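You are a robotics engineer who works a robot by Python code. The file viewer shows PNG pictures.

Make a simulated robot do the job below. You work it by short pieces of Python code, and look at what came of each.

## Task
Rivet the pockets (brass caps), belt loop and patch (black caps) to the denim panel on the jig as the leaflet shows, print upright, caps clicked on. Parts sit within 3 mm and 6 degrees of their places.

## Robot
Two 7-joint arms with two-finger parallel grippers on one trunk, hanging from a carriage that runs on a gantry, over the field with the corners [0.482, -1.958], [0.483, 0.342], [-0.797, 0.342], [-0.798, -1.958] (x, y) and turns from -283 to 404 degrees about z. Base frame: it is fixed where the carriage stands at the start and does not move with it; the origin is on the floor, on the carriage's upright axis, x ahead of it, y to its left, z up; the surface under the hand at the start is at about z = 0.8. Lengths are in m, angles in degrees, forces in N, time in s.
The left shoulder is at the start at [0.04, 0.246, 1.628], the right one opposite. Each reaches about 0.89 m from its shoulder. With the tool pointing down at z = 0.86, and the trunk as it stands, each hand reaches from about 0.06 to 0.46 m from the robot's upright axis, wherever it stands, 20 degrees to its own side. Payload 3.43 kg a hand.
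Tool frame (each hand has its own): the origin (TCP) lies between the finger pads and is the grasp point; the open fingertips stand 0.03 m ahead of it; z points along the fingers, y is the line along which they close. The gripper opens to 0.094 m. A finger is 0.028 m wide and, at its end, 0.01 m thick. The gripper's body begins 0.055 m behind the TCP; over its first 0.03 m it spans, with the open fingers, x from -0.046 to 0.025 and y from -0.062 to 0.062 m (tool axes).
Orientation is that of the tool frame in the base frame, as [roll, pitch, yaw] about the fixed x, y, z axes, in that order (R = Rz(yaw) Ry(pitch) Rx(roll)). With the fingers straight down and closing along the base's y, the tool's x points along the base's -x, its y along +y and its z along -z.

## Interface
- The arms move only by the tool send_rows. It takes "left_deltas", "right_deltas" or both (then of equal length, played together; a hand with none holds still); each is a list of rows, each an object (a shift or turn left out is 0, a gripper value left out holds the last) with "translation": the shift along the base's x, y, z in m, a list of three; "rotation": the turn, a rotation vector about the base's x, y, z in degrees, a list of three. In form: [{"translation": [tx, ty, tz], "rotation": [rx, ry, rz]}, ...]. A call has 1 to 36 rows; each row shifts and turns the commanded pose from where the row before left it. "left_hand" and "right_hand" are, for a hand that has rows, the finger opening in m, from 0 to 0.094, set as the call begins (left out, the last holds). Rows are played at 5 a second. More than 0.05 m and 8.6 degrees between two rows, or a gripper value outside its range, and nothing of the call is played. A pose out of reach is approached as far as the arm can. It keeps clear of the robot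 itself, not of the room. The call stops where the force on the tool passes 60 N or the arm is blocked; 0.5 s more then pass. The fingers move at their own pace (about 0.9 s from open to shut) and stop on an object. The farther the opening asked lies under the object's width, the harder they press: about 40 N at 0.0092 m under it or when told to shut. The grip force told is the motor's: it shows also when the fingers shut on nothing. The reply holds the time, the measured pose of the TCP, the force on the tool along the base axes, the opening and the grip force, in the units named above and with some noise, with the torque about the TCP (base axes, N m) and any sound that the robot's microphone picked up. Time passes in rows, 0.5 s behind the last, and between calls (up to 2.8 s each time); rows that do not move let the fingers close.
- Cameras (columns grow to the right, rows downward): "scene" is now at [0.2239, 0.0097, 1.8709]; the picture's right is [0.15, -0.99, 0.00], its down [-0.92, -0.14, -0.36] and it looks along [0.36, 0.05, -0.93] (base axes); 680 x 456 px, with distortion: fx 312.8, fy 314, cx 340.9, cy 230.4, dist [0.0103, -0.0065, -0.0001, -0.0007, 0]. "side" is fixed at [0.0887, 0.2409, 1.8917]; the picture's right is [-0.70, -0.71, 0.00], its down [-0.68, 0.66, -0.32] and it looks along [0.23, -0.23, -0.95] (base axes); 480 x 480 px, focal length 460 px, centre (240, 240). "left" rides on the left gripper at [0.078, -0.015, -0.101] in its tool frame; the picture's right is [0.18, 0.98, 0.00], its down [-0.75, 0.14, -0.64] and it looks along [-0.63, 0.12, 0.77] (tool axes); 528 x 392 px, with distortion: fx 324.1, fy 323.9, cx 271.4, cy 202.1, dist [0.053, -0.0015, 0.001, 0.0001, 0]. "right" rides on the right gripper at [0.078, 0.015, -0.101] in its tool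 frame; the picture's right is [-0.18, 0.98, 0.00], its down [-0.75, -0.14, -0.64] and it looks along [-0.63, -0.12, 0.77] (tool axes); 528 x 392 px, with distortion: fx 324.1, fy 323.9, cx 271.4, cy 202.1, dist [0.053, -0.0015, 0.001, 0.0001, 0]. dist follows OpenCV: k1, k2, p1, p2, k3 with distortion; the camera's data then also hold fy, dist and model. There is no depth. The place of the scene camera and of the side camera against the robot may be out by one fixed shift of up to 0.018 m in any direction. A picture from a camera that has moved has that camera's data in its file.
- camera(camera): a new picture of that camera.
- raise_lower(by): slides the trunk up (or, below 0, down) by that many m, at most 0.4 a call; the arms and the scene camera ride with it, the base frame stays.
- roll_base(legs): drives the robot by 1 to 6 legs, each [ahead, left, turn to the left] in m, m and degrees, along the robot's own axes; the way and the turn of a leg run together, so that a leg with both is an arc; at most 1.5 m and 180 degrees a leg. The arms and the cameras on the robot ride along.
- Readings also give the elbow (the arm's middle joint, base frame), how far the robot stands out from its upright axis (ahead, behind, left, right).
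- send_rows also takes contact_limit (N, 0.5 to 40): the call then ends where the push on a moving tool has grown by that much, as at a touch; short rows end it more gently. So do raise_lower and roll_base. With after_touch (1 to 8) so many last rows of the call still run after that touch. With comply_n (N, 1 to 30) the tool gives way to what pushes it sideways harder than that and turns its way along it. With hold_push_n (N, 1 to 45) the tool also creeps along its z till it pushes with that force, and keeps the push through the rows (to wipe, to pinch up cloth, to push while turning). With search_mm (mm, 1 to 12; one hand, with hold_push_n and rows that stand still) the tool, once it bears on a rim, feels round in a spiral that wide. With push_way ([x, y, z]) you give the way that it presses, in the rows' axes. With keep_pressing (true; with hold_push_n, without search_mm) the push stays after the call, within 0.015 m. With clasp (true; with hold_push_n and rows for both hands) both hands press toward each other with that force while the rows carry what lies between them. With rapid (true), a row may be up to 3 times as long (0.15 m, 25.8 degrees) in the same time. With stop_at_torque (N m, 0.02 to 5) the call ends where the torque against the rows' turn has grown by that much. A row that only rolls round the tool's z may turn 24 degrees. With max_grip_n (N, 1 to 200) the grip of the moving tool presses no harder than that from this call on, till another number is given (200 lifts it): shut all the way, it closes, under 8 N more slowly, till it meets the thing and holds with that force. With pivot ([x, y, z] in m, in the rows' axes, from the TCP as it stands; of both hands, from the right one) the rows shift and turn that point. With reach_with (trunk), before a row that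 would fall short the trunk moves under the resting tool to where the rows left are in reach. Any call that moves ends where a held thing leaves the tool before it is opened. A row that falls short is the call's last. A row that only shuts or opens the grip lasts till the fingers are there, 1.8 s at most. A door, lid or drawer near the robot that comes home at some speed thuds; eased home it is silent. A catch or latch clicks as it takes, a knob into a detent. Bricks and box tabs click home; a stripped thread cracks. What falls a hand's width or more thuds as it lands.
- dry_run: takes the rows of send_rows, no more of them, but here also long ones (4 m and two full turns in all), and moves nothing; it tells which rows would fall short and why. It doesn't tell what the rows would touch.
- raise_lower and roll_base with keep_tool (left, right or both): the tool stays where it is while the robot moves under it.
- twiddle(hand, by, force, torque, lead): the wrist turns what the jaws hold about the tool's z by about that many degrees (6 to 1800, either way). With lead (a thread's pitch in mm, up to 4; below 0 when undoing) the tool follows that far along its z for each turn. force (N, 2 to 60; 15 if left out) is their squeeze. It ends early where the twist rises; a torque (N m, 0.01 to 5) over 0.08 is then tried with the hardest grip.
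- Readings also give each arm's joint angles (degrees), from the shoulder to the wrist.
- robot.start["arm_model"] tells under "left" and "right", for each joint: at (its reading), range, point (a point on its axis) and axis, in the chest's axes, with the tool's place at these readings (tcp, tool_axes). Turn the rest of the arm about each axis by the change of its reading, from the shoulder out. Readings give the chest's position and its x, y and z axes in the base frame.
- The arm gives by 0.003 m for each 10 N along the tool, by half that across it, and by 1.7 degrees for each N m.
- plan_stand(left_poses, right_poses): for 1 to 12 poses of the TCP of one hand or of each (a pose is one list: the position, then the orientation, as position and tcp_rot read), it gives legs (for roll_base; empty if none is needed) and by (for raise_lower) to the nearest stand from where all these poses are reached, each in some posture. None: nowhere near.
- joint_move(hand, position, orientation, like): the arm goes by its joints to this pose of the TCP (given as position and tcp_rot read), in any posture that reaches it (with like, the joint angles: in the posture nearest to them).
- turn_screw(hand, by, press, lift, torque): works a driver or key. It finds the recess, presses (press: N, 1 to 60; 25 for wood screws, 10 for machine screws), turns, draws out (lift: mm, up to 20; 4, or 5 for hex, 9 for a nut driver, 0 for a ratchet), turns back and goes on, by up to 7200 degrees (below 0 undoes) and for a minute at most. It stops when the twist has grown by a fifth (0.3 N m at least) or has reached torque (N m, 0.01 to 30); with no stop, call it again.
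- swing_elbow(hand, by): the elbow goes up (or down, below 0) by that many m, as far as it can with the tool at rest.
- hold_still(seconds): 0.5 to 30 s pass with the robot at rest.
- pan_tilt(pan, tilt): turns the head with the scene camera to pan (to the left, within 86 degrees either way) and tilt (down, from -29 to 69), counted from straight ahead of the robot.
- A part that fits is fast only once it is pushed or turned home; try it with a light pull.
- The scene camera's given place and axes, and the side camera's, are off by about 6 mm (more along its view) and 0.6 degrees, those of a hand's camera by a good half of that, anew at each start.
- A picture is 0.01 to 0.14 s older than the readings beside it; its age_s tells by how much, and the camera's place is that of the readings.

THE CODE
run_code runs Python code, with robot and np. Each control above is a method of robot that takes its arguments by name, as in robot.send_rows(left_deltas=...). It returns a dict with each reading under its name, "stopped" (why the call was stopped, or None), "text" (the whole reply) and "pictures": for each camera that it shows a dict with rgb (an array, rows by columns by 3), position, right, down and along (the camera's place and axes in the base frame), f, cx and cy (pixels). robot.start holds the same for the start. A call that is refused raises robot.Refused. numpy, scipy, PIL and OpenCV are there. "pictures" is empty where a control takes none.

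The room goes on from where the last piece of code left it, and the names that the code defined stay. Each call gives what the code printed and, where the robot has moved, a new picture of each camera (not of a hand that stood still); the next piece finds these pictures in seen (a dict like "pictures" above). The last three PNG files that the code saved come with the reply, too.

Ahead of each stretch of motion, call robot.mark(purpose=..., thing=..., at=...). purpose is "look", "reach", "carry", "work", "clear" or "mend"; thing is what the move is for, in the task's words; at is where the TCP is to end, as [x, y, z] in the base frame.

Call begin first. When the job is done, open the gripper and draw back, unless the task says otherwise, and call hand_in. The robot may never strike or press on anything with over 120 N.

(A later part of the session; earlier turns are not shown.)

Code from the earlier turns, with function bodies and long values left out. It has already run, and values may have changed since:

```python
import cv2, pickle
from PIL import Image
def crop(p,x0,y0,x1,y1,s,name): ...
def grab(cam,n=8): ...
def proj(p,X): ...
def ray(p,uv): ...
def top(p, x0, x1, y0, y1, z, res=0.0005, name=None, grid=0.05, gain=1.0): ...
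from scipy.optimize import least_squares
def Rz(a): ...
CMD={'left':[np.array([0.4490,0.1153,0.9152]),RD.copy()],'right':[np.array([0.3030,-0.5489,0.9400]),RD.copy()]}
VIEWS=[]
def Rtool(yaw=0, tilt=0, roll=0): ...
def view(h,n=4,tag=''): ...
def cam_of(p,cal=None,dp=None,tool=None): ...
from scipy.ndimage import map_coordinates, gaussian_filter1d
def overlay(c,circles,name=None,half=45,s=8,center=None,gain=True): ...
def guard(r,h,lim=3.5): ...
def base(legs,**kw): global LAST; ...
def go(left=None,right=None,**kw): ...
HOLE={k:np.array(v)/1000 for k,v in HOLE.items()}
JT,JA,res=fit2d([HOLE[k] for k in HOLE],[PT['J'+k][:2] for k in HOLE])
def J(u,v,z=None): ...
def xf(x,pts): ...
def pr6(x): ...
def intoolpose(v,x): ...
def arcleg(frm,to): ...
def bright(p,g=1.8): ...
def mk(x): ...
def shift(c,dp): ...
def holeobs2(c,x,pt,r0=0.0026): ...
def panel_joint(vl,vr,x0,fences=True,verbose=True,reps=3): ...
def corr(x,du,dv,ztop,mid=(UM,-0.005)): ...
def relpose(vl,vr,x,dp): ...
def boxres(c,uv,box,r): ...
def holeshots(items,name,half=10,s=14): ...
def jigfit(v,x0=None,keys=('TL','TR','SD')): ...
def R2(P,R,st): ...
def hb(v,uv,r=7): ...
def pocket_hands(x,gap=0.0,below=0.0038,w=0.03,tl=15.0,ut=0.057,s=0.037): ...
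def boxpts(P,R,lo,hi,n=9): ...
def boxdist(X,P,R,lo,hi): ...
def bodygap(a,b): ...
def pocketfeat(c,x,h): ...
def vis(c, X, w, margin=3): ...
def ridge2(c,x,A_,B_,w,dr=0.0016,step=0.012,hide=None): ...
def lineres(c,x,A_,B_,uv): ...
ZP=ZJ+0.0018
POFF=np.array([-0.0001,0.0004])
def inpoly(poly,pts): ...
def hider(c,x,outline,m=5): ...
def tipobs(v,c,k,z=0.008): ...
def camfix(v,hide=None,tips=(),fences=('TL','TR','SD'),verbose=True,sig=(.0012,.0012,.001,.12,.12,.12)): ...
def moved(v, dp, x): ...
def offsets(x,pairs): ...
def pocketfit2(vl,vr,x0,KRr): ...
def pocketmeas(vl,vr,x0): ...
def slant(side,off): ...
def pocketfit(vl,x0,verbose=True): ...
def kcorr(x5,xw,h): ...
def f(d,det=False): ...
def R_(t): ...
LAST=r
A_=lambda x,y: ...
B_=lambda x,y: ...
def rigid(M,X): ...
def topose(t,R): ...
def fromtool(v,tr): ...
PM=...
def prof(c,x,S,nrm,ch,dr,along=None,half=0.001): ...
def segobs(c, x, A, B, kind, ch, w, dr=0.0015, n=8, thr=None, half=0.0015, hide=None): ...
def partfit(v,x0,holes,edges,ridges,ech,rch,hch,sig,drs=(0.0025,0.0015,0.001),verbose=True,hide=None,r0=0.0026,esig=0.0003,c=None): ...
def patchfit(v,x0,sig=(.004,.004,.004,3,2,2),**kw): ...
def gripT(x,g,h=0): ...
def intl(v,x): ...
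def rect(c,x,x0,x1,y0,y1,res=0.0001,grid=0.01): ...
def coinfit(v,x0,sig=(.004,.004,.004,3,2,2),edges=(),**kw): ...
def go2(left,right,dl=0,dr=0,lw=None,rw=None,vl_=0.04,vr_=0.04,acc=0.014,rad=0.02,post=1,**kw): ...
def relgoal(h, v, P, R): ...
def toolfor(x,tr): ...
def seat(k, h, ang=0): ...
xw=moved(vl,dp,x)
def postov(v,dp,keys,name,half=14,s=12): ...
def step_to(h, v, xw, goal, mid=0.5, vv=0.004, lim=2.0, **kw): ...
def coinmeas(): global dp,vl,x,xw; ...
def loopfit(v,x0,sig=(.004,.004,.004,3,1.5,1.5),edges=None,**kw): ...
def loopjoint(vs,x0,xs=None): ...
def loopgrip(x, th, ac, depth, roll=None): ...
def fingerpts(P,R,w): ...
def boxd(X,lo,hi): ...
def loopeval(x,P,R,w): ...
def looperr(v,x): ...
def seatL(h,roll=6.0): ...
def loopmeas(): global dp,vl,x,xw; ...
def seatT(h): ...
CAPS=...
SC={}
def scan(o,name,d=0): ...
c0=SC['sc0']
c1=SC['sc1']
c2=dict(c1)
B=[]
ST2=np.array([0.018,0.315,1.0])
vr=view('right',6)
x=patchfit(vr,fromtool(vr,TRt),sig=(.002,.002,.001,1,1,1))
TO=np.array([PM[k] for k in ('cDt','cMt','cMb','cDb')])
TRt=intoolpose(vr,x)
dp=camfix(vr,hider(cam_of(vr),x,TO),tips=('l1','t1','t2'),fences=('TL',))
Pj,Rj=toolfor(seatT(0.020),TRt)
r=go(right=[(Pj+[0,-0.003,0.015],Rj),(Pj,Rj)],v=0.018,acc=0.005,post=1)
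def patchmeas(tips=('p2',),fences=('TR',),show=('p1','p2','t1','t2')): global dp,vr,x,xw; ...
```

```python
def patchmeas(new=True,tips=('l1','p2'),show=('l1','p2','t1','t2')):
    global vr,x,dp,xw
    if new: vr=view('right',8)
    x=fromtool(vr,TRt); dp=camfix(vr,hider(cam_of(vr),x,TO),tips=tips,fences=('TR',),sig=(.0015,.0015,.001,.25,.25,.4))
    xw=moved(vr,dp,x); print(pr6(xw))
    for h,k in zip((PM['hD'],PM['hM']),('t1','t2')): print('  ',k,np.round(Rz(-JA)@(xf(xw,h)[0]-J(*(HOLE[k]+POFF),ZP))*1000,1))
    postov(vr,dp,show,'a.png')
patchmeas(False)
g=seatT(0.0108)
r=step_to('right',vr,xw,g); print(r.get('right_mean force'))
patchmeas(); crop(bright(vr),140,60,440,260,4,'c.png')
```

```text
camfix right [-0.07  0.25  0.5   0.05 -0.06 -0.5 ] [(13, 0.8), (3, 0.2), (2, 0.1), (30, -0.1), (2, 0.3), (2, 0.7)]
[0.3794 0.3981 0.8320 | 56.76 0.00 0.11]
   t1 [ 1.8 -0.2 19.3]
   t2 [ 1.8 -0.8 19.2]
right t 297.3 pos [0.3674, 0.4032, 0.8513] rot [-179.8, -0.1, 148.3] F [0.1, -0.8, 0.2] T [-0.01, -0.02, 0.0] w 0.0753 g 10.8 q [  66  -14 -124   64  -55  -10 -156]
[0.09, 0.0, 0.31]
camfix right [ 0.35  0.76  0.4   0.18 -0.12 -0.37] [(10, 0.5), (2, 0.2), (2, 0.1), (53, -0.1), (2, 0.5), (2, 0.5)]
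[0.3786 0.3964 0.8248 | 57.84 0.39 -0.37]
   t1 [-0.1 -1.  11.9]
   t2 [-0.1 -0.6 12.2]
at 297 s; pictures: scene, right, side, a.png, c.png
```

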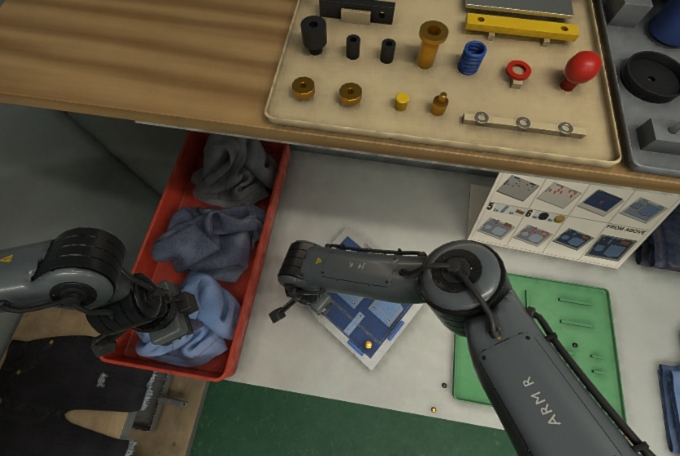

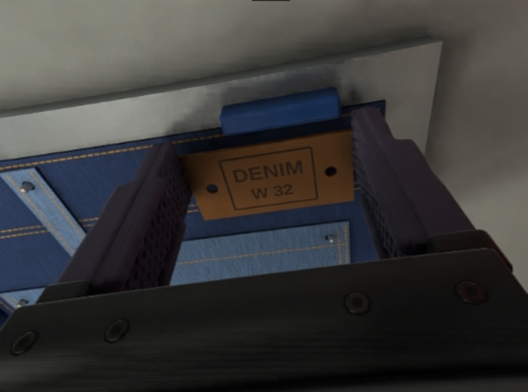

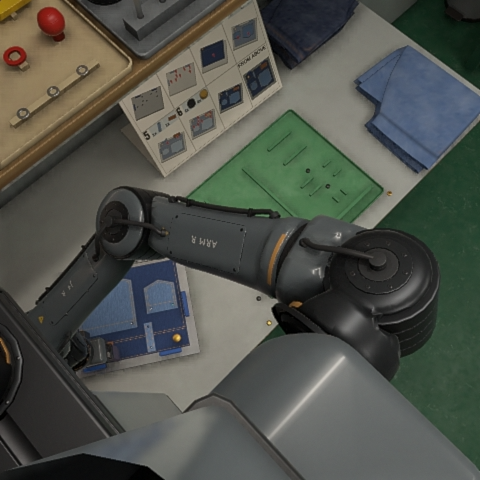

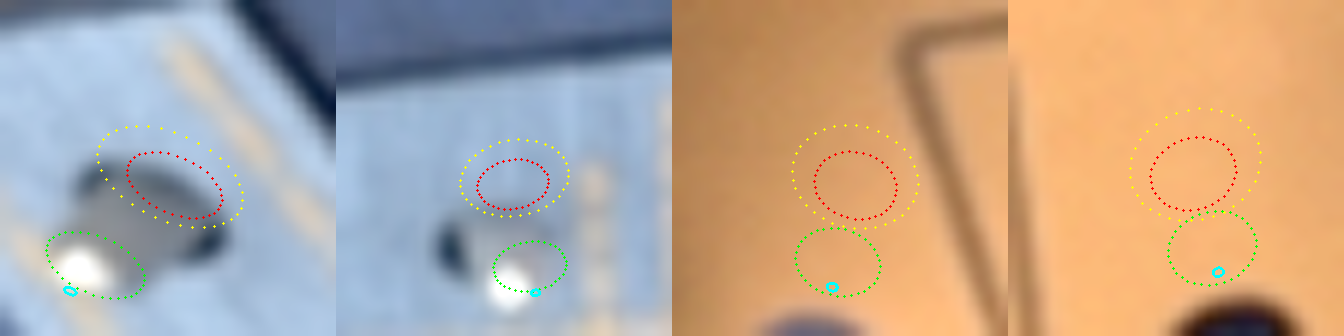

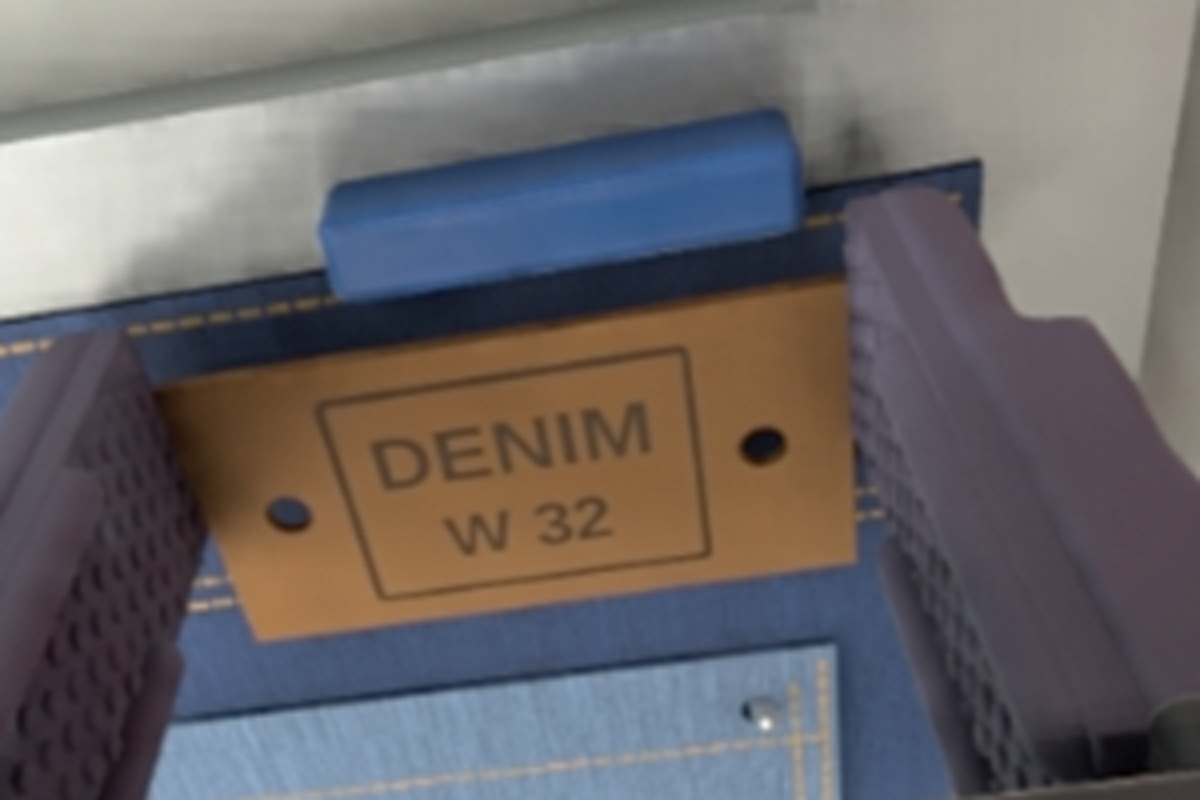

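```python
g=seatT(0.0088); g[:3]+=Rz(JA)@[-0.0003,-0.0001,0]; g[3:]=57.5,0.2,-0.2
r=step_to('right',vr,xw,g,mid=0.3,vv=0.002); print(r.get('right_mean force'))
patchmeas(); crop(bright(vr),190,150,350,210,8,'c.png')
```

```text
right t 298.7 pos [0.3663, 0.4036, 0.8496] rot [-179.6, 0.2, 147.9] F [-0.6, -0.8, -0.8] T [-0.02, 0.01, 0.05] w 0.0753 g 11.3 q [  65  -15 -125   63  -56  -10 -155]
[0.07, -0.11, 0.07]
camfix right [-0.05 -0.13  0.09  0.2  -0.06 -0.35] [(9, 0.5), (2, 0.1), (2, 0.1), (32, -0.1), (2, 0.3), (2, 0.2)]
[0.3768 0.3972 0.8215 | 57.36 0.09 -0.10]
   t1 [-0.4  1.2  8.7]
   t2 [-0.4  1.1  8.8]
at 299 s; pictures: scene, right, side, a.png, c.png
```

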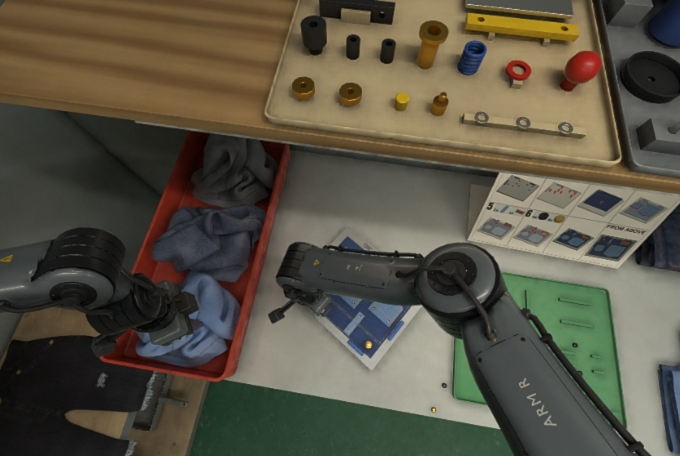

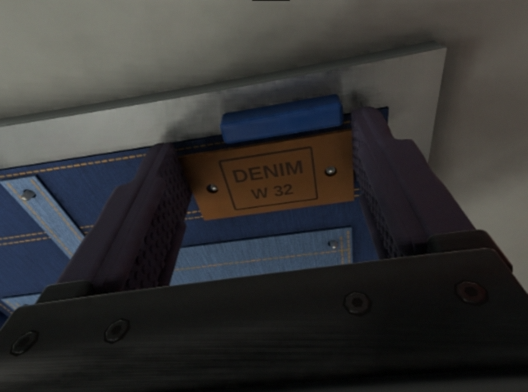

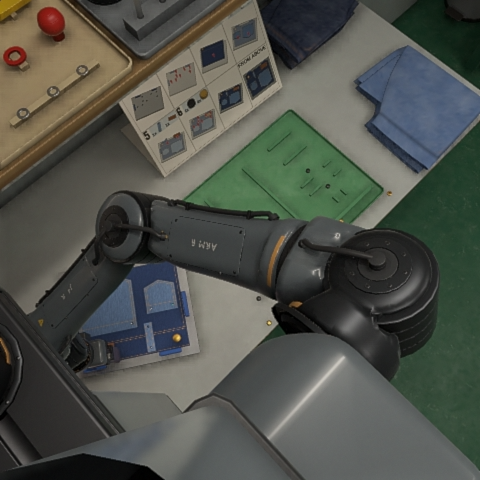

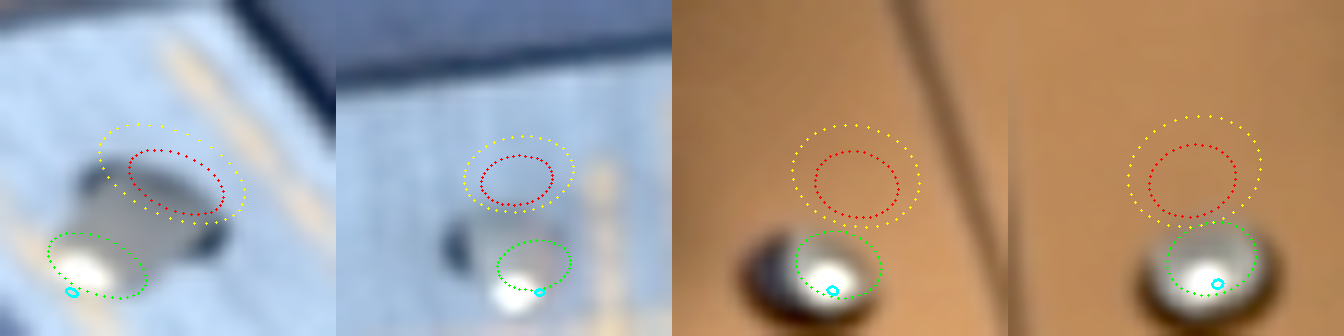

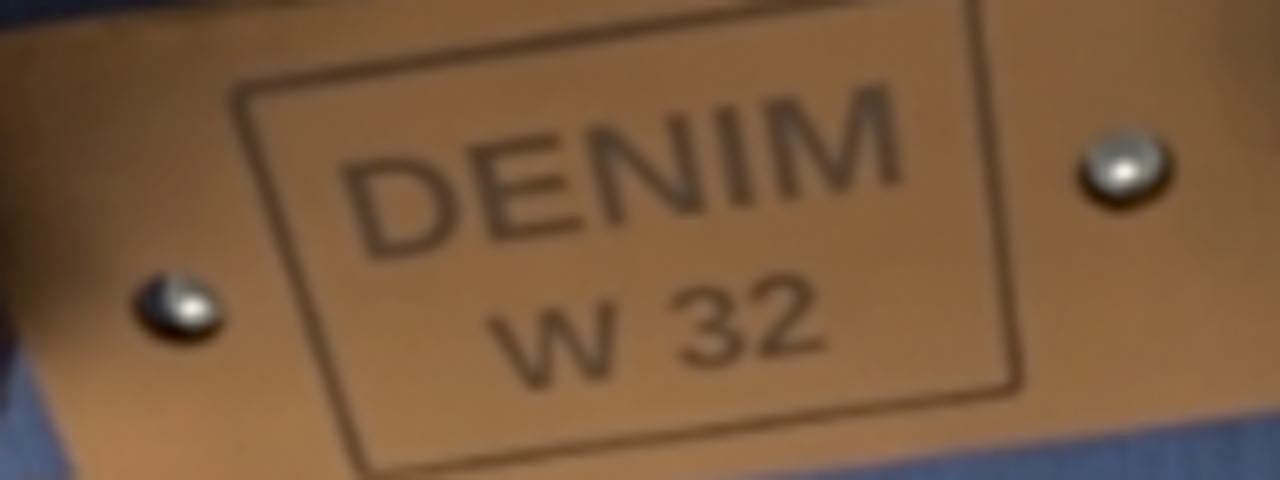

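```python
g=xw.copy(); g[:3]+=Rz(JA)@[0.0002,-0.0006,-0.0047]
r=step_to('right',vr,xw,g,mid=0.2,vv=0.002); print(r.get('right_mean force'))
patchmeas(); crop(bright(vr),190,150,350,210,8,'c.png')
```

```text
right t 300.1 pos [0.3672, 0.4034, 0.8452] rot [-179.6, 0.2, 147.9] F [-0.2, -0.5, 1.4] T [0.03, 0.01, -0.03] w 0.0753 g 10.7 q [  64  -15 -125   62  -55  -10 -156]
STOPPED stopped in row 5 (right hand): the force on the tool changed by as much as was asked; the commanded pose now l
None
camfix right [ 0.7   0.35 -0.31  0.19 -0.05 -0.31] [(4, -0.5), (2, 0.1), (2, 0.0), (35, 0.1), (2, 0.4), (2, 0.5)]
[0.3775 0.3966 0.8168 | 57.44 0.08 -0.08]
   t1 [-0.5  0.2  3.9]
   t2 [-0.5  0.3  4. ]
at 300 s; pictures: scene, right, side, a.png, c.png
```

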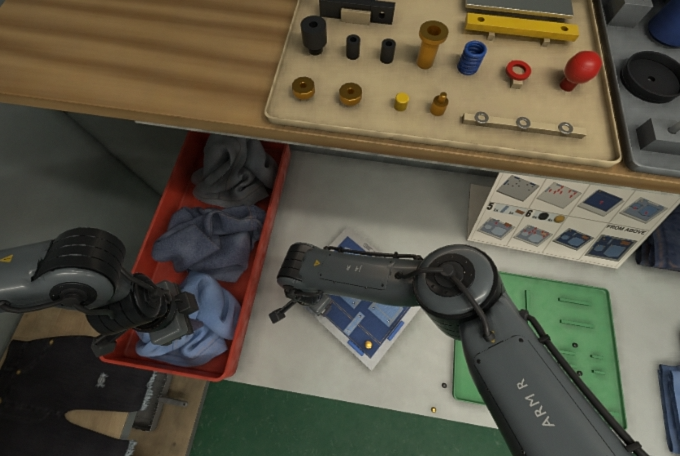

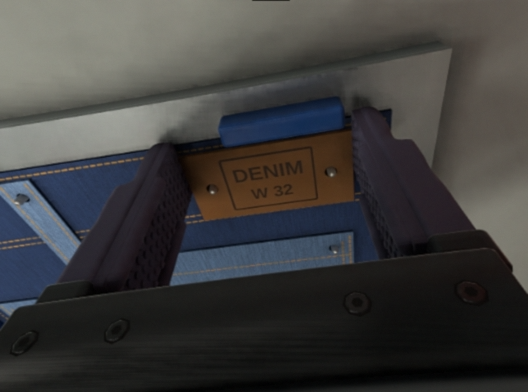

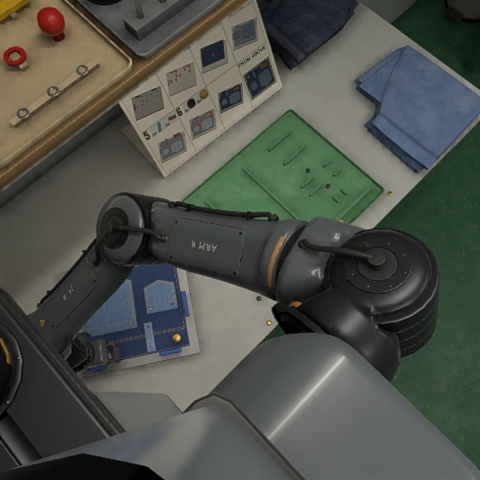

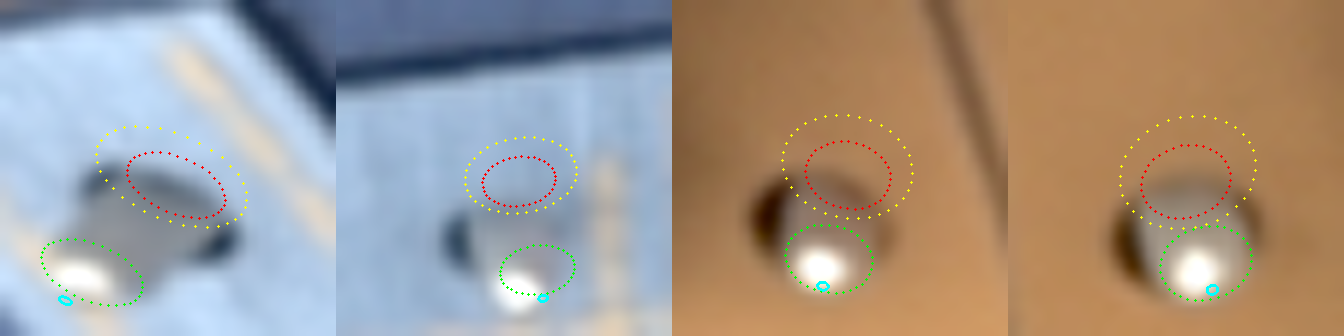

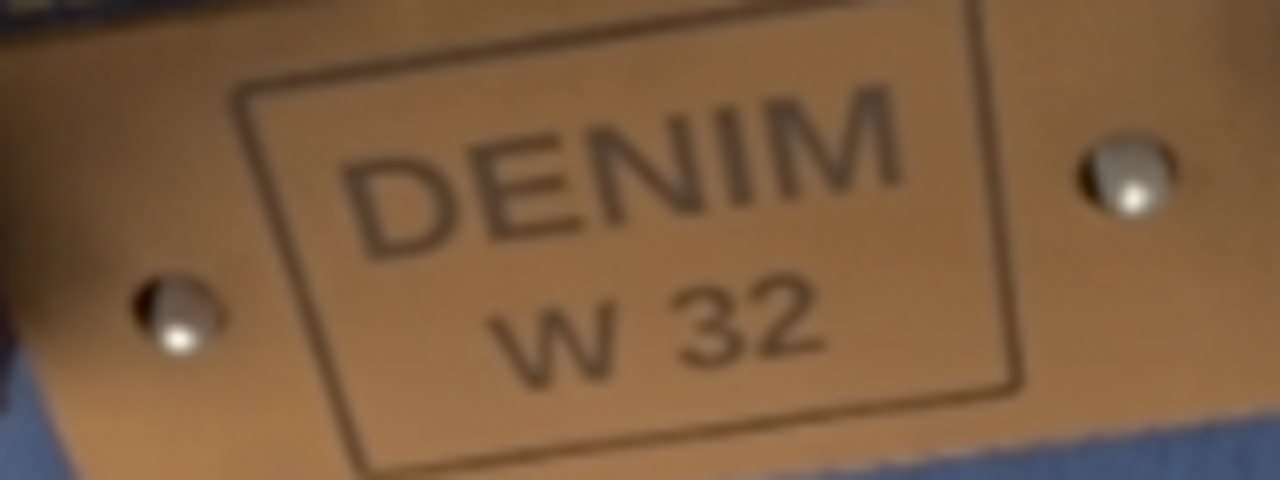

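```python
robot.mark(purpose='clear',thing='patch',at=[0.30,0.09,0.98])
r=go(right=[(CMD['right'][0]+[0,0,0.0006],CMD['right'][1])],rw=0.081,post=2)
vr=view('right',6); vTp=vr; x=patchfit(vr,fromtool(vr,TRt)+[0,0,-0.002,0,0,0],sig=(.002,.002,.002,1,1,1)); print(pr6(moved(vr,dp,x))); crop(bright(vr),140,60,440,260,4,'a.png')
P0,R0=CMD['right']
w=[(P0+[0,0,0.04],R0),(np.array([0.33,0.26,0.95]),Rtool(-95)),(np.array([0.30,0.07,0.98]),Rtool(-170))]
r=go(right=w,v=0.045,acc=0.008); guard(r,'right'); print(r['right_elbow'])
vjs=grab('scene',8); vjs['cam']='scene'; top(bright(cam_of(vjs)),0.22,0.58,0.12,0.48,0.815,0.0004,'b.png',0.05)
```

```text
right t 301.1 pos [0.3683, 0.404, 0.8464] rot [-179.6, 0.2, 147.9] F [0.0, -0.1, 0.3] T [0.02, 0.0, -0.02] w 0.0812 g 0.2 q [  65  -15 -125   62  -55  -10 -156]
[0.3779 0.3965 0.8167 | 58.03 -3.64 -0.42] sd [0.12 0.09 0.2  0.21 0.33 0.35] holes 2 lines [(8, -0.2), (8, 0.21), (8, -0.12), (8, 0.01), (8, -0.04), (8, 0.02), (8, 0.01)] rms 0.88
[0.3786 0.3969 0.8163 | 57.74 -3.59 -0.61]
right t 306.2 pos [0.2995, 0.0693, 0.9791] rot [-179.8, -0.2, 10.2] F [-0.4, 0.7, 0.9] T [0.01, -0.04, -0.03] w 0.0812 g 0.0 q [  66   56 -105  127  -68  -31  -34]
[0.2564, -0.1994, 1.3393]
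at 306 s; pictures: scene, right, side, a.png, b.png
```

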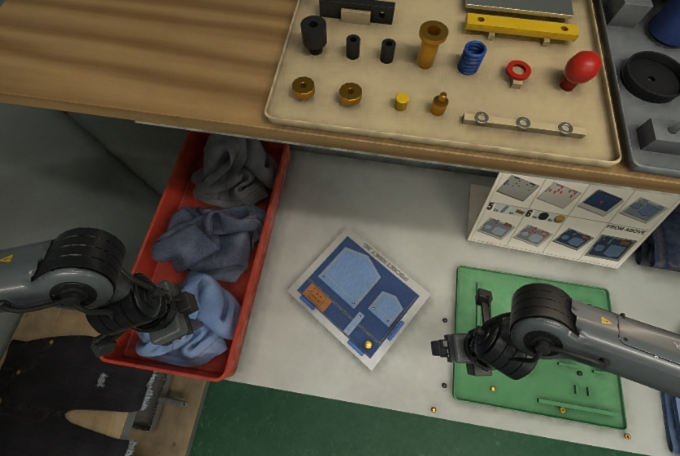

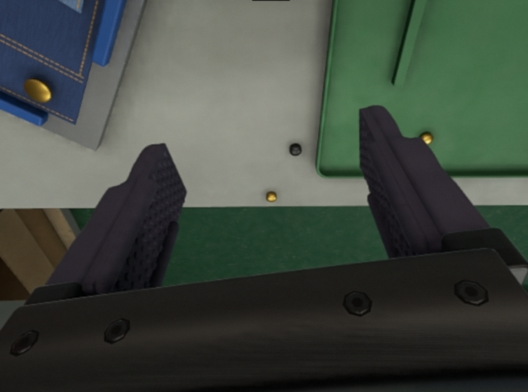

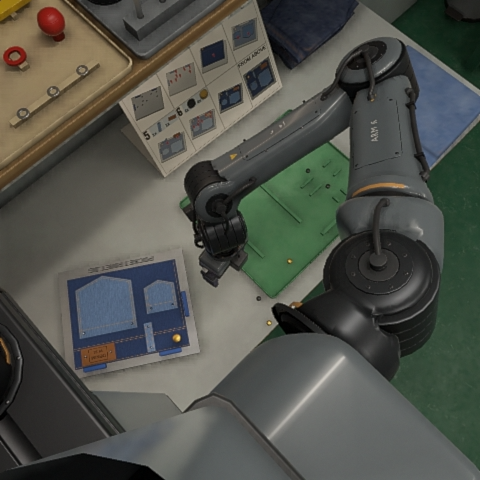

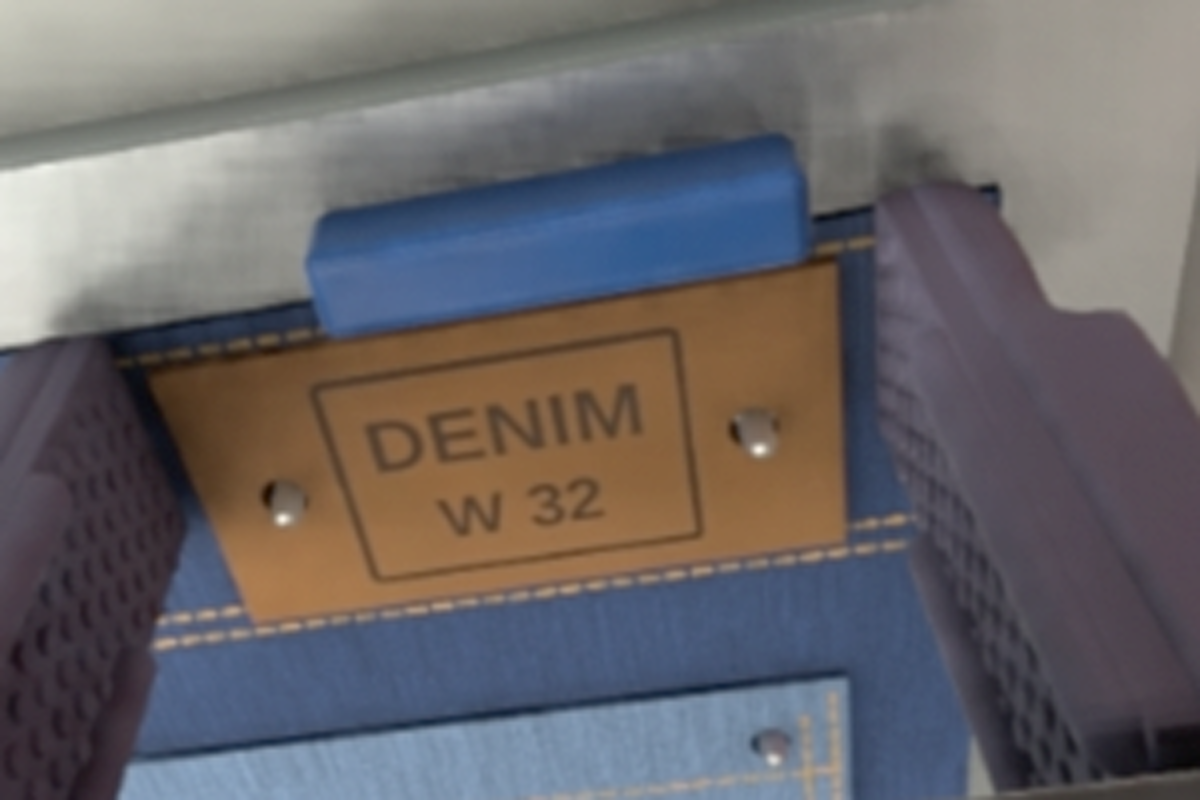

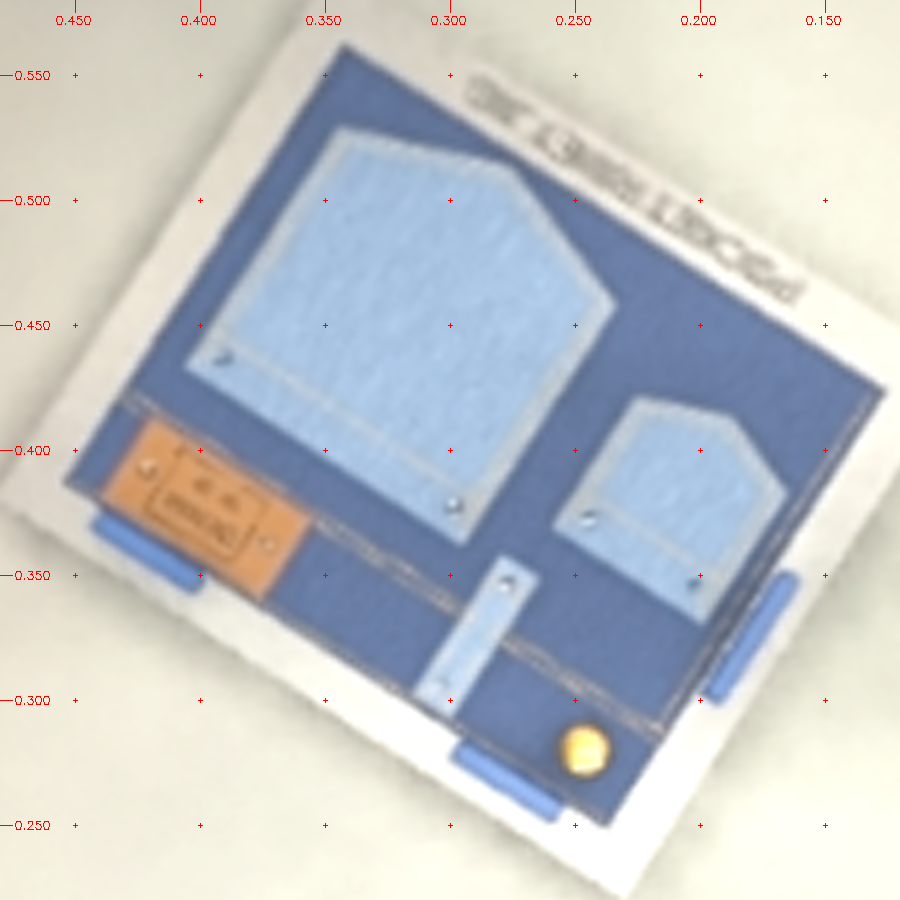

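```python
x2=patchfit(vTp,x,sig=(.003,.003,.003,2,4,2)); print(pr6(moved(vTp,dp,x2)))
x3=patchfit(VIEWS[vTp['id']-1],fromtool(VIEWS[vTp['id']-1],TRt),sig=(.003,.003,.003,2,4,2))
crop(bright(vTp),170,110,370,230,6,'a.png'); crop(bright(VIEWS[vTp['id']-1]),170,110,370,230,6,'b.png'); print(vTp.get('age_s'),vTp['r']['text'][:300])
```

```text
[0.3780 0.3965 0.8166 | 58.07 -3.79 -0.49] sd [0.12 0.09 0.21 0.22 0.33 0.37] holes 2 lines [(8, -0.15), (8, 0.21), (8, -0.11), (8, -0.01), (8, -0.05), (8, 0.03), (8, 0.01)] rms 0.75
[0.3786 0.3969 0.8163 | 57.78 -3.74 -0.68]
[0.3767 0.3963 0.8173 | 57.63 -0.43 0.05] sd [0.12 0.1  0.21 0.2  0.23 0.3 ] holes 2 lines [(8, -0.14), (2, 0.11), (8, -0.37), (3, 0.07), (8, 0.04), (8, -0.01), (8, 0.1), (8, -0.02)] rms 0.61
0.031 taken
at 306 s; pictures: a.png, b.png
```

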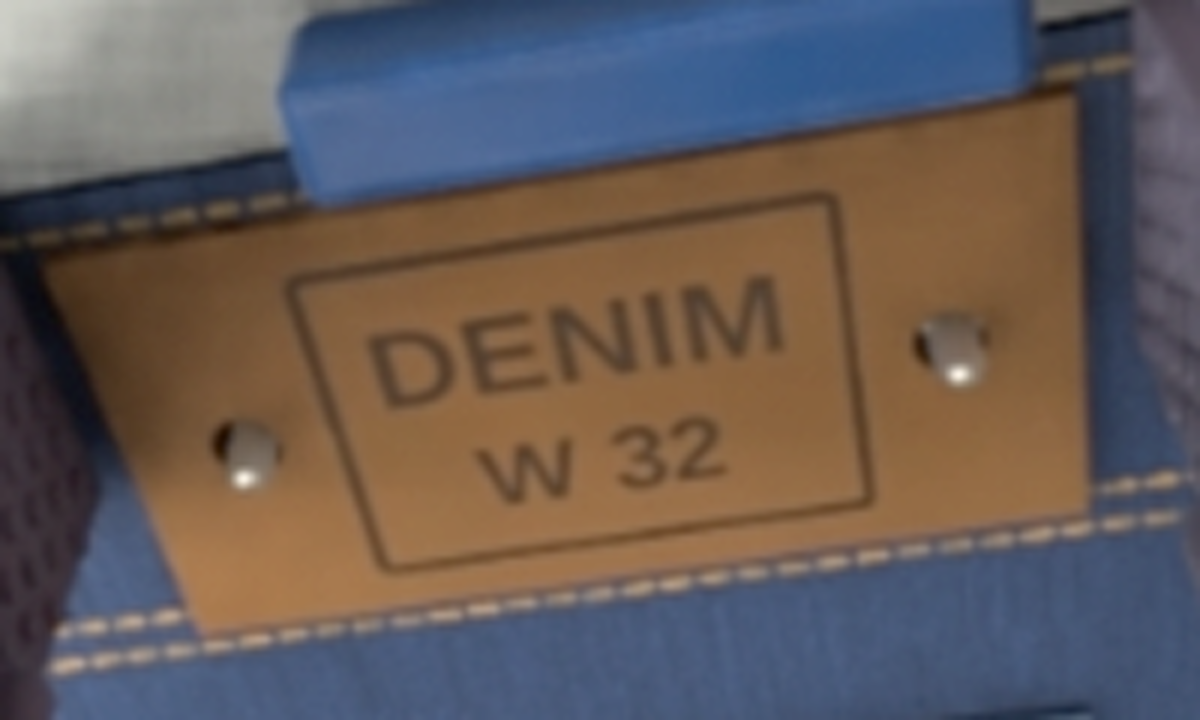

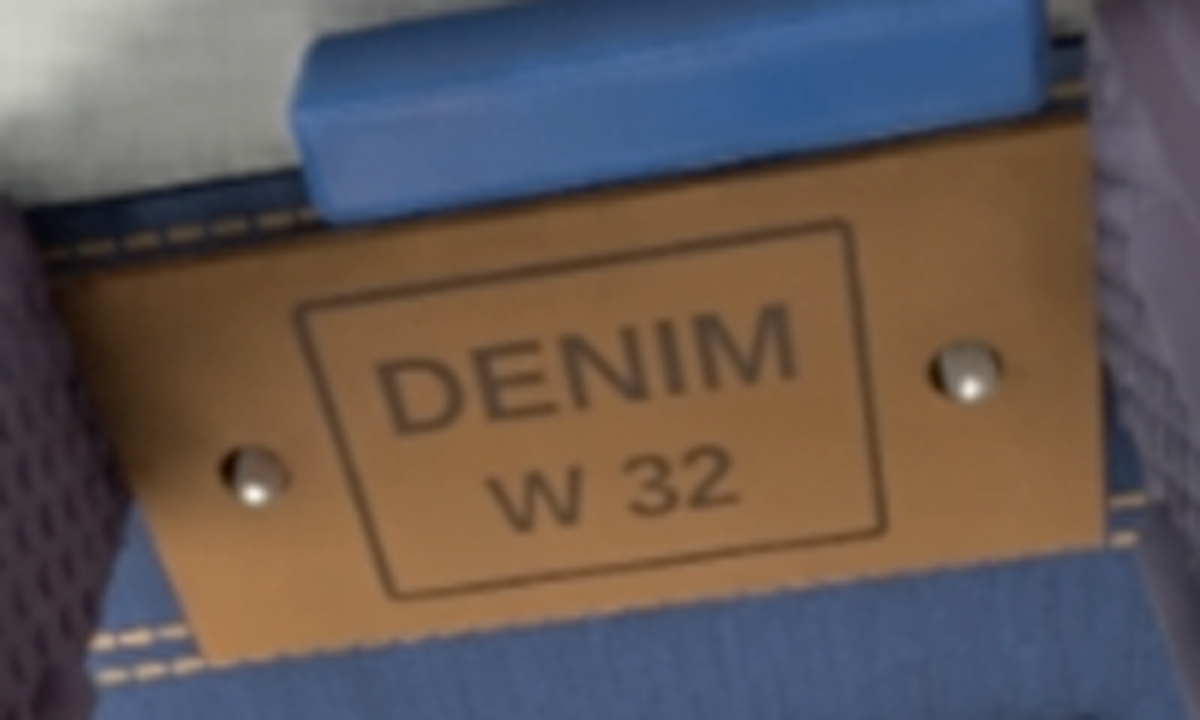

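```python
ST3=np.array([0.015,-0.27,0.0])
robot.mark(purpose='reach',thing='black cap',at=[0.3736,0.045,0.832])
r=base([arcleg(np.array(LAST['robot x, y, heading']),ST3)]); print(r['left_elbow'],r['right_elbow'])
vl=view('left',6); vr=view('right',6); vs_=grab('scene',8); vs_['cam']='scene'
top(bright(cam_of(vl)),0.13,0.45,-0.12,0.16,0.804,0.0003,'a.png',0.05)
top(bright(cam_of(vs_)),0.12,0.56,-0.42,0.16,0.806,0.0005,'b.png',0.05)
```

```text
left t 309.6 pos [0.264, 0.0353, 1.0387] rot [-180.0, -0.3, 125.2] F [-0.6, -0.2, 0.2] T [-0.01, -0.03, -0.04] w 0.0244 g 0.0 q [  70   74 -101  139  -74  -26   97]
right t 309.6 pos [0.2912, -0.5119, 0.9779] rot [-179.8, -0.2, 9.8] F [0.3, 0.7, -0.3] T [-0.02, 0.01, 0.04] w 0.0812 g 0.1 q [  66   56 -105  127  -68  -31  -34]
[0.0155, -0.2692, -0.4] [0.0157, -0.2694, 1.4341]
[0.1724, 0.2944, 1.3876] [0.2461, -0.7827, 1.3412]
at 310 s; pictures: scene, right, left, side, a.png, b.png
```

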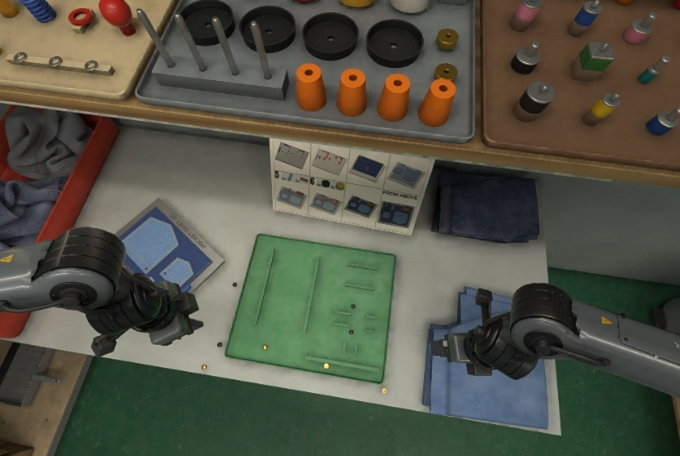

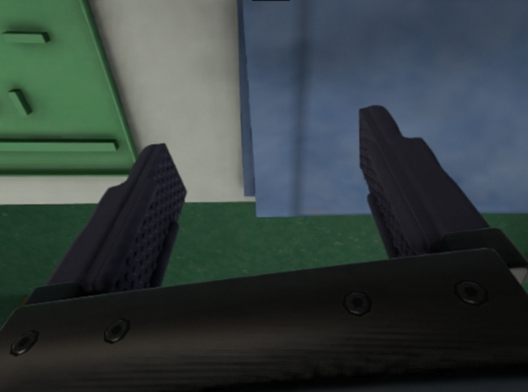

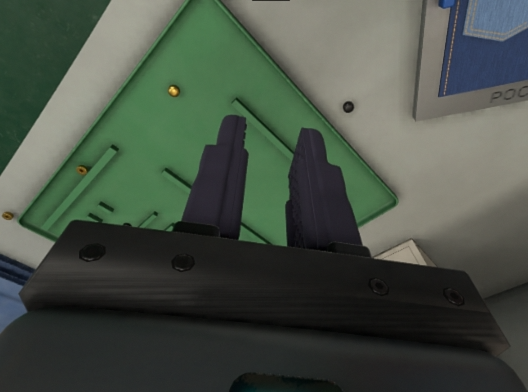

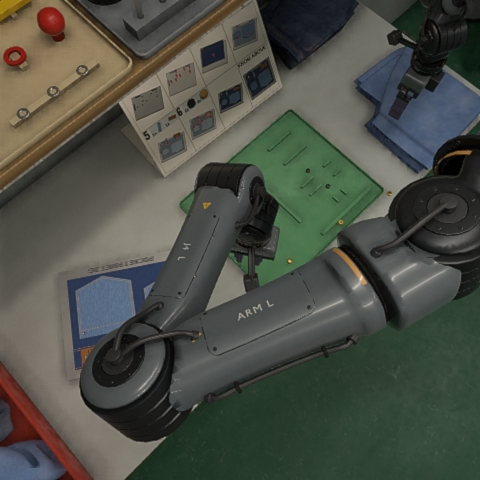

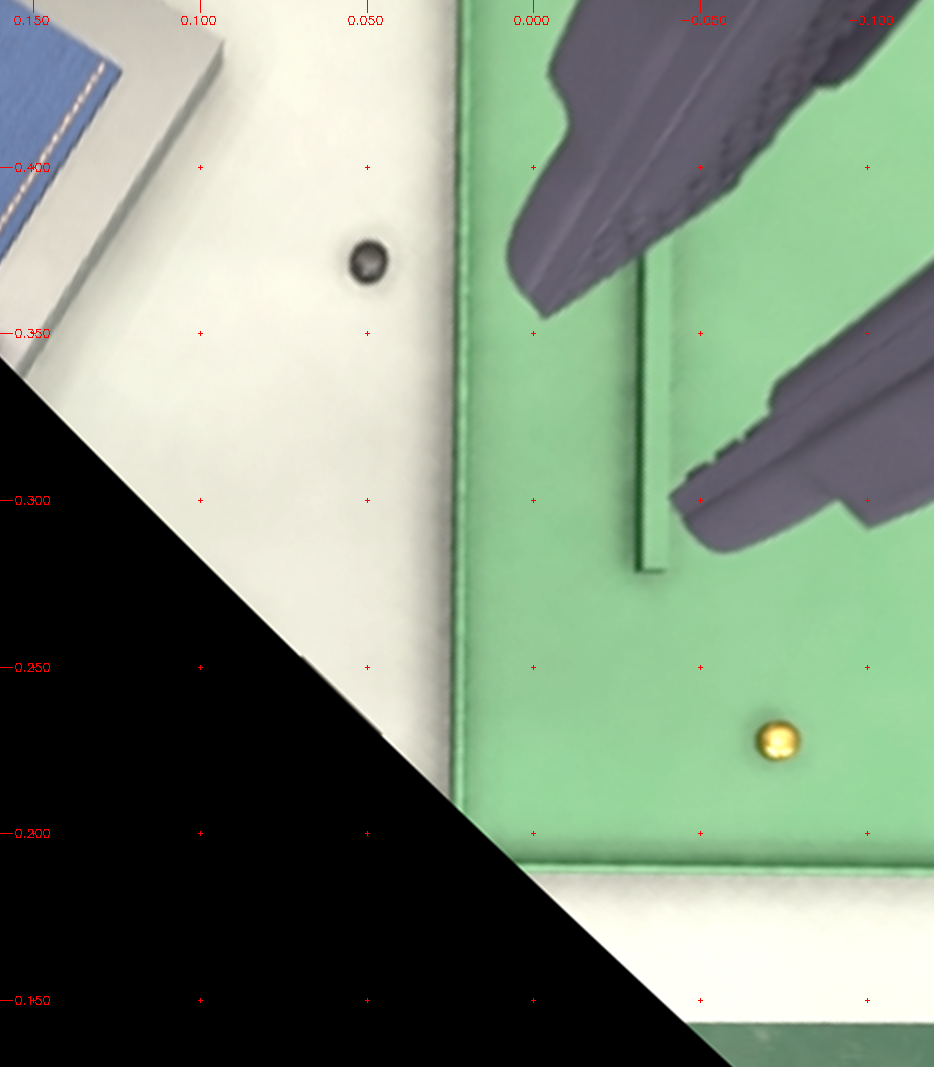

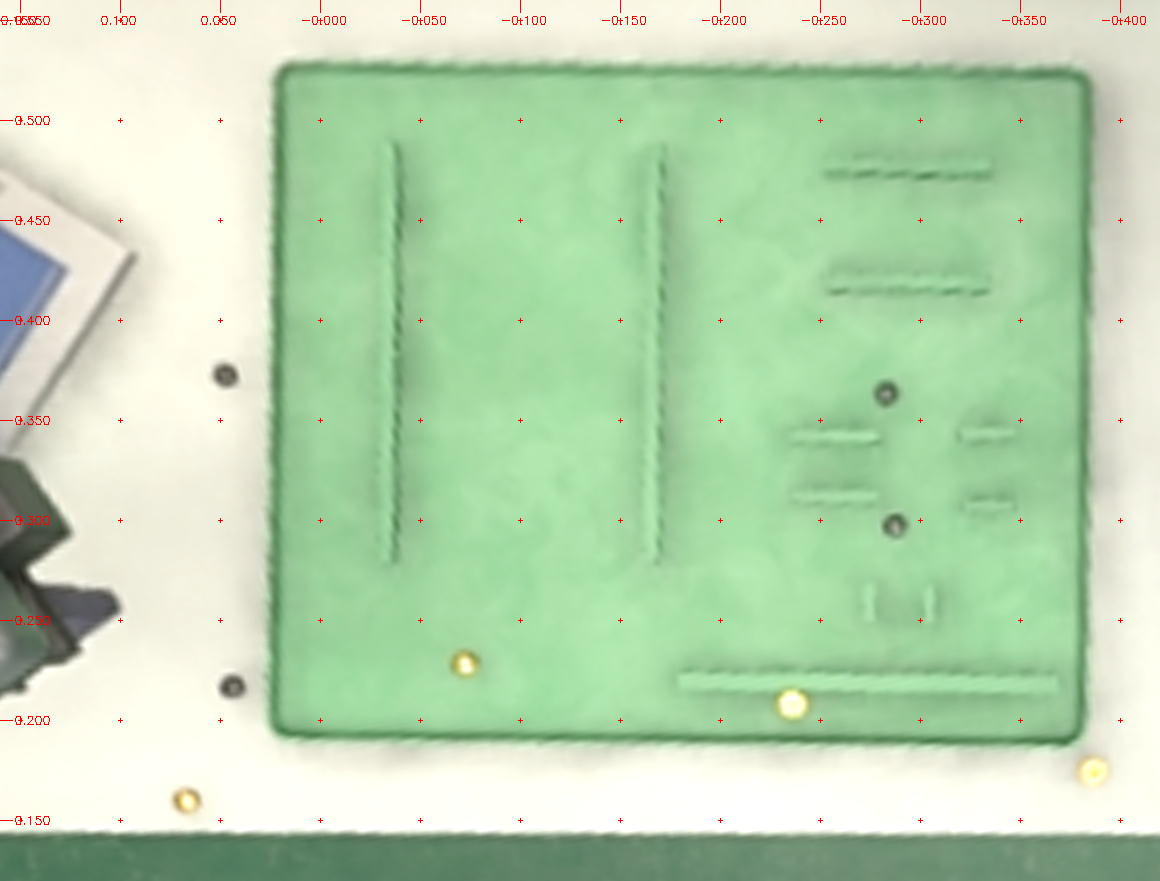

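```python
from scipy.spatial import ConvexHull
CS=[0.00625,0.004,0.006]
def cappts(X,ax,S=None):
    R_,hw,H=S if S is not None else CS; ax=np.array(ax,float)/np.linalg.norm(ax); e1=np.cross(ax,[0.3,1,0.1]); e1/=np.linalg.norm(e1); e2=np.cross(ax,e1)
    t=np.radians([0,15,30,45,60,75,90]); rr=np.r_[R_,R_*np.cos(t)]; hh=np.r_[0,hw+(H-hw)*np.sin(t)]; a=np.radians(np.arange(0,360,6))
    return (np.array(X)+hh[:,None,None]*ax+rr[:,None,None]*(np.cos(a)[None,:,None]*e1+np.sin(a)[None,:,None]*e2)).reshape(-1,3)
NRM=np.c_[np.cos(np.radians(np.arange(0,360,7.5))),np.sin(np.radians(np.arange(0,360,7.5)))]
def capedges(c,X,ax,w,rng=3.0,S=None,thr=5,mask=None,chan=None):
    P=cappts(X,ax,S); uv=proj(c,P); hull=ConvexHull(uv); poly=uv[hull.vertices]; P3=P[hull.vertices]; cen=poly.mean(0); out=[]; img=c['rgb'].astype(float)
    seg=np.roll(poly,-1,0)-poly; sl=np.linalg.norm(seg,axis=1); cum=np.r_[0,np.cumsum(sl)]
    for s in np.linspace(0,cum[-1],48,endpoint=False):
        i=np.searchsorted(cum,s,'right')-1; f=(s-cum[i])/sl[i]; p=poly[i]+f*seg[i]; n=np.array([seg[i,1],-seg[i,0]])/sl[i]; n*=np.sign(n@(p-cen)); X3=P3[i]*(1-f)+P3[(i+1)%len(P3)]*f
        if 'P' in c and w is not None:
            d=np.linalg.norm(X3-c['position']); pts=c['position']+ray(c,[p,p+n*(rng+1.5)])*d
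            if not vis(c,pts,w,1).all(): continue
        if mask is not None and not mask(p,X3): continue
        rr=np.arange(-rng-1.5,rng+1.5,0.1); q=p+rr[:,None]*n; pr=np.stack([map_coordinates(img[...,k],[q[:,1],q[:,0]],order=1,mode='nearest') for k in range(3)],1)
        if chan is None:
            dist=np.linalg.norm(pr-pr[-8:].mean(0),axis=1); g=-gaussian_filter1d(np.minimum(dist,np.percentile(dist,75)+10),6,order=1,mode='nearest')*10
        else: g=-gaussian_filter1d(pr@np.array(chan,float),6,order=1,mode='nearest')*10
        g[:12]=0; g[-12:]=0; j=np.argmax(g)
        if g[j]>thr and 13<j<len(rr)-14: out.append(q[j])
    return np.array(out).reshape(-1,2)
def hulld(c,X,ax,E,S=None):
    uv=proj(c,cappts(X,ax,S)); eq=ConvexHull(uv).equations; return (E@eq[:,:2].T+eq[:,2]).max(1)
def capfit(c,X0,ax=(0,0,1),w=None,free=((1,0,0),(0,1,0)),S=None,rngs=(6,3,2),verbose=True,prior=None,**kw):
    X=np.array(X0,float); F=np.array(free,float); X0=X.copy()
    for rng in rngs:
        E=capedges(c,X,ax,w,rng,S,**kw)
        if len(E)<8: print('few edges',len(E)); return X,E
        f=lambda p: np.r_[hulld(c,X0+p@F,ax,E,S)/0.3,(p/np.array(prior) if prior is not None else [])]
        o=least_squares(f,np.linalg.lstsq(F.T,X-X0,rcond=None)[0],loss='cauchy',x_scale=0.001,diff_step=None); X=X0+o.x@F
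    if verbose: print('cap',X.round(5),'n',len(E),'inl %.2f'%np.mean(np.abs(o.fun[:len(E)])<2),'med %.2f'%np.median(o.fun[:len(E)]*0.3))
    return X,E
def capov(c,X,ax,E,half=24,s=10,S=None):
    uv=proj(c,cappts(X,ax,S)); cen=uv.mean(0); im=overlay(c,[],center=cen,half=half,s=s); o=np.array([int(cen[0])-half,int(cen[1])-half]); T=lambda u:((u-o+.5)*s-.5)
    for u in T(uv[ConvexHull(uv).vertices]): cv2.circle(im,(int(round(u[0])),int(round(u[1]))),1,(255,0,0),-1)
    for u in T(E): cv2.circle(im,(int(round(u[0])),int(round(u[1]))),2,(0,255,255),1)
    return im
D=[]
for k,i in (('blk2',87),('blk2',78),('blk2',103),('blk3',80),('blk3',87),('blk3',28),('blk3',99),('br0',8),('br0',15),('br1',8),('blk0',27)):
    c=cam_of(VIEWS[i]); X,E=capfit(c,CAPS[k],rngs=(9,5,3,2),verbose=False); D.append((k,c,X,E))
def f(p): return np.concatenate([hulld(c,X+np.r_[p[3+2*j:5+2*j],0],(0,0,1),E,p[:3])/0.3 for j,(k,c,X,E) in enumerate(D)])
o=least_squares(f,np.r_[CS,np.zeros(2*len(D))],loss='cauchy',x_scale=.001); print(o.x[:3]*1000,np.sqrt(np.diag(np.linalg.inv(o.jac.T@o.jac)))[:3]*1000,np.sqrt(np.mean(o.fun**2)))
ims=[capov(c,X+np.r_[o.x[3+2*j:5+2*j],0],(0,0,1),E,20,7,o.x[:3]) for j,(k,c,X,E) in enumerate(D)]; ims.append(0*ims[0])
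Image.fromarray(np.vstack([np.hstack(ims[i:i+4]) for i in (0,4,8)])).save('a.png')
for j,(k,c,X,E) in enumerate(D): print(k,(X+np.r_[o.x[3+2*j:5+2*j],0]).round(4))
```

```text
[5.86652762 4.14070689 5.61022803] [0.01658177 0.09894689 0.22199105] 0.8241587517815738
blk2 [ 0.3649 -0.2841  0.804 ]
blk2 [ 0.3631 -0.285   0.804 ]
blk2 [ 0.3624 -0.2843  0.804 ]
blk3 [ 0.2972 -0.2896  0.804 ]
blk3 [ 0.2994 -0.2882  0.804 ]
blk3 [ 0.2964 -0.2877  0.804 ]
blk3 [ 0.2967 -0.2899  0.804 ]
br0 [0.158  0.0679 0.801 ]
br0 [0.1571 0.068  0.801 ]
br1 [ 0.2268 -0.0772  0.804 ]
blk0 [0.3724 0.049  0.801 ]
at 310 s; pictures: a.png
```

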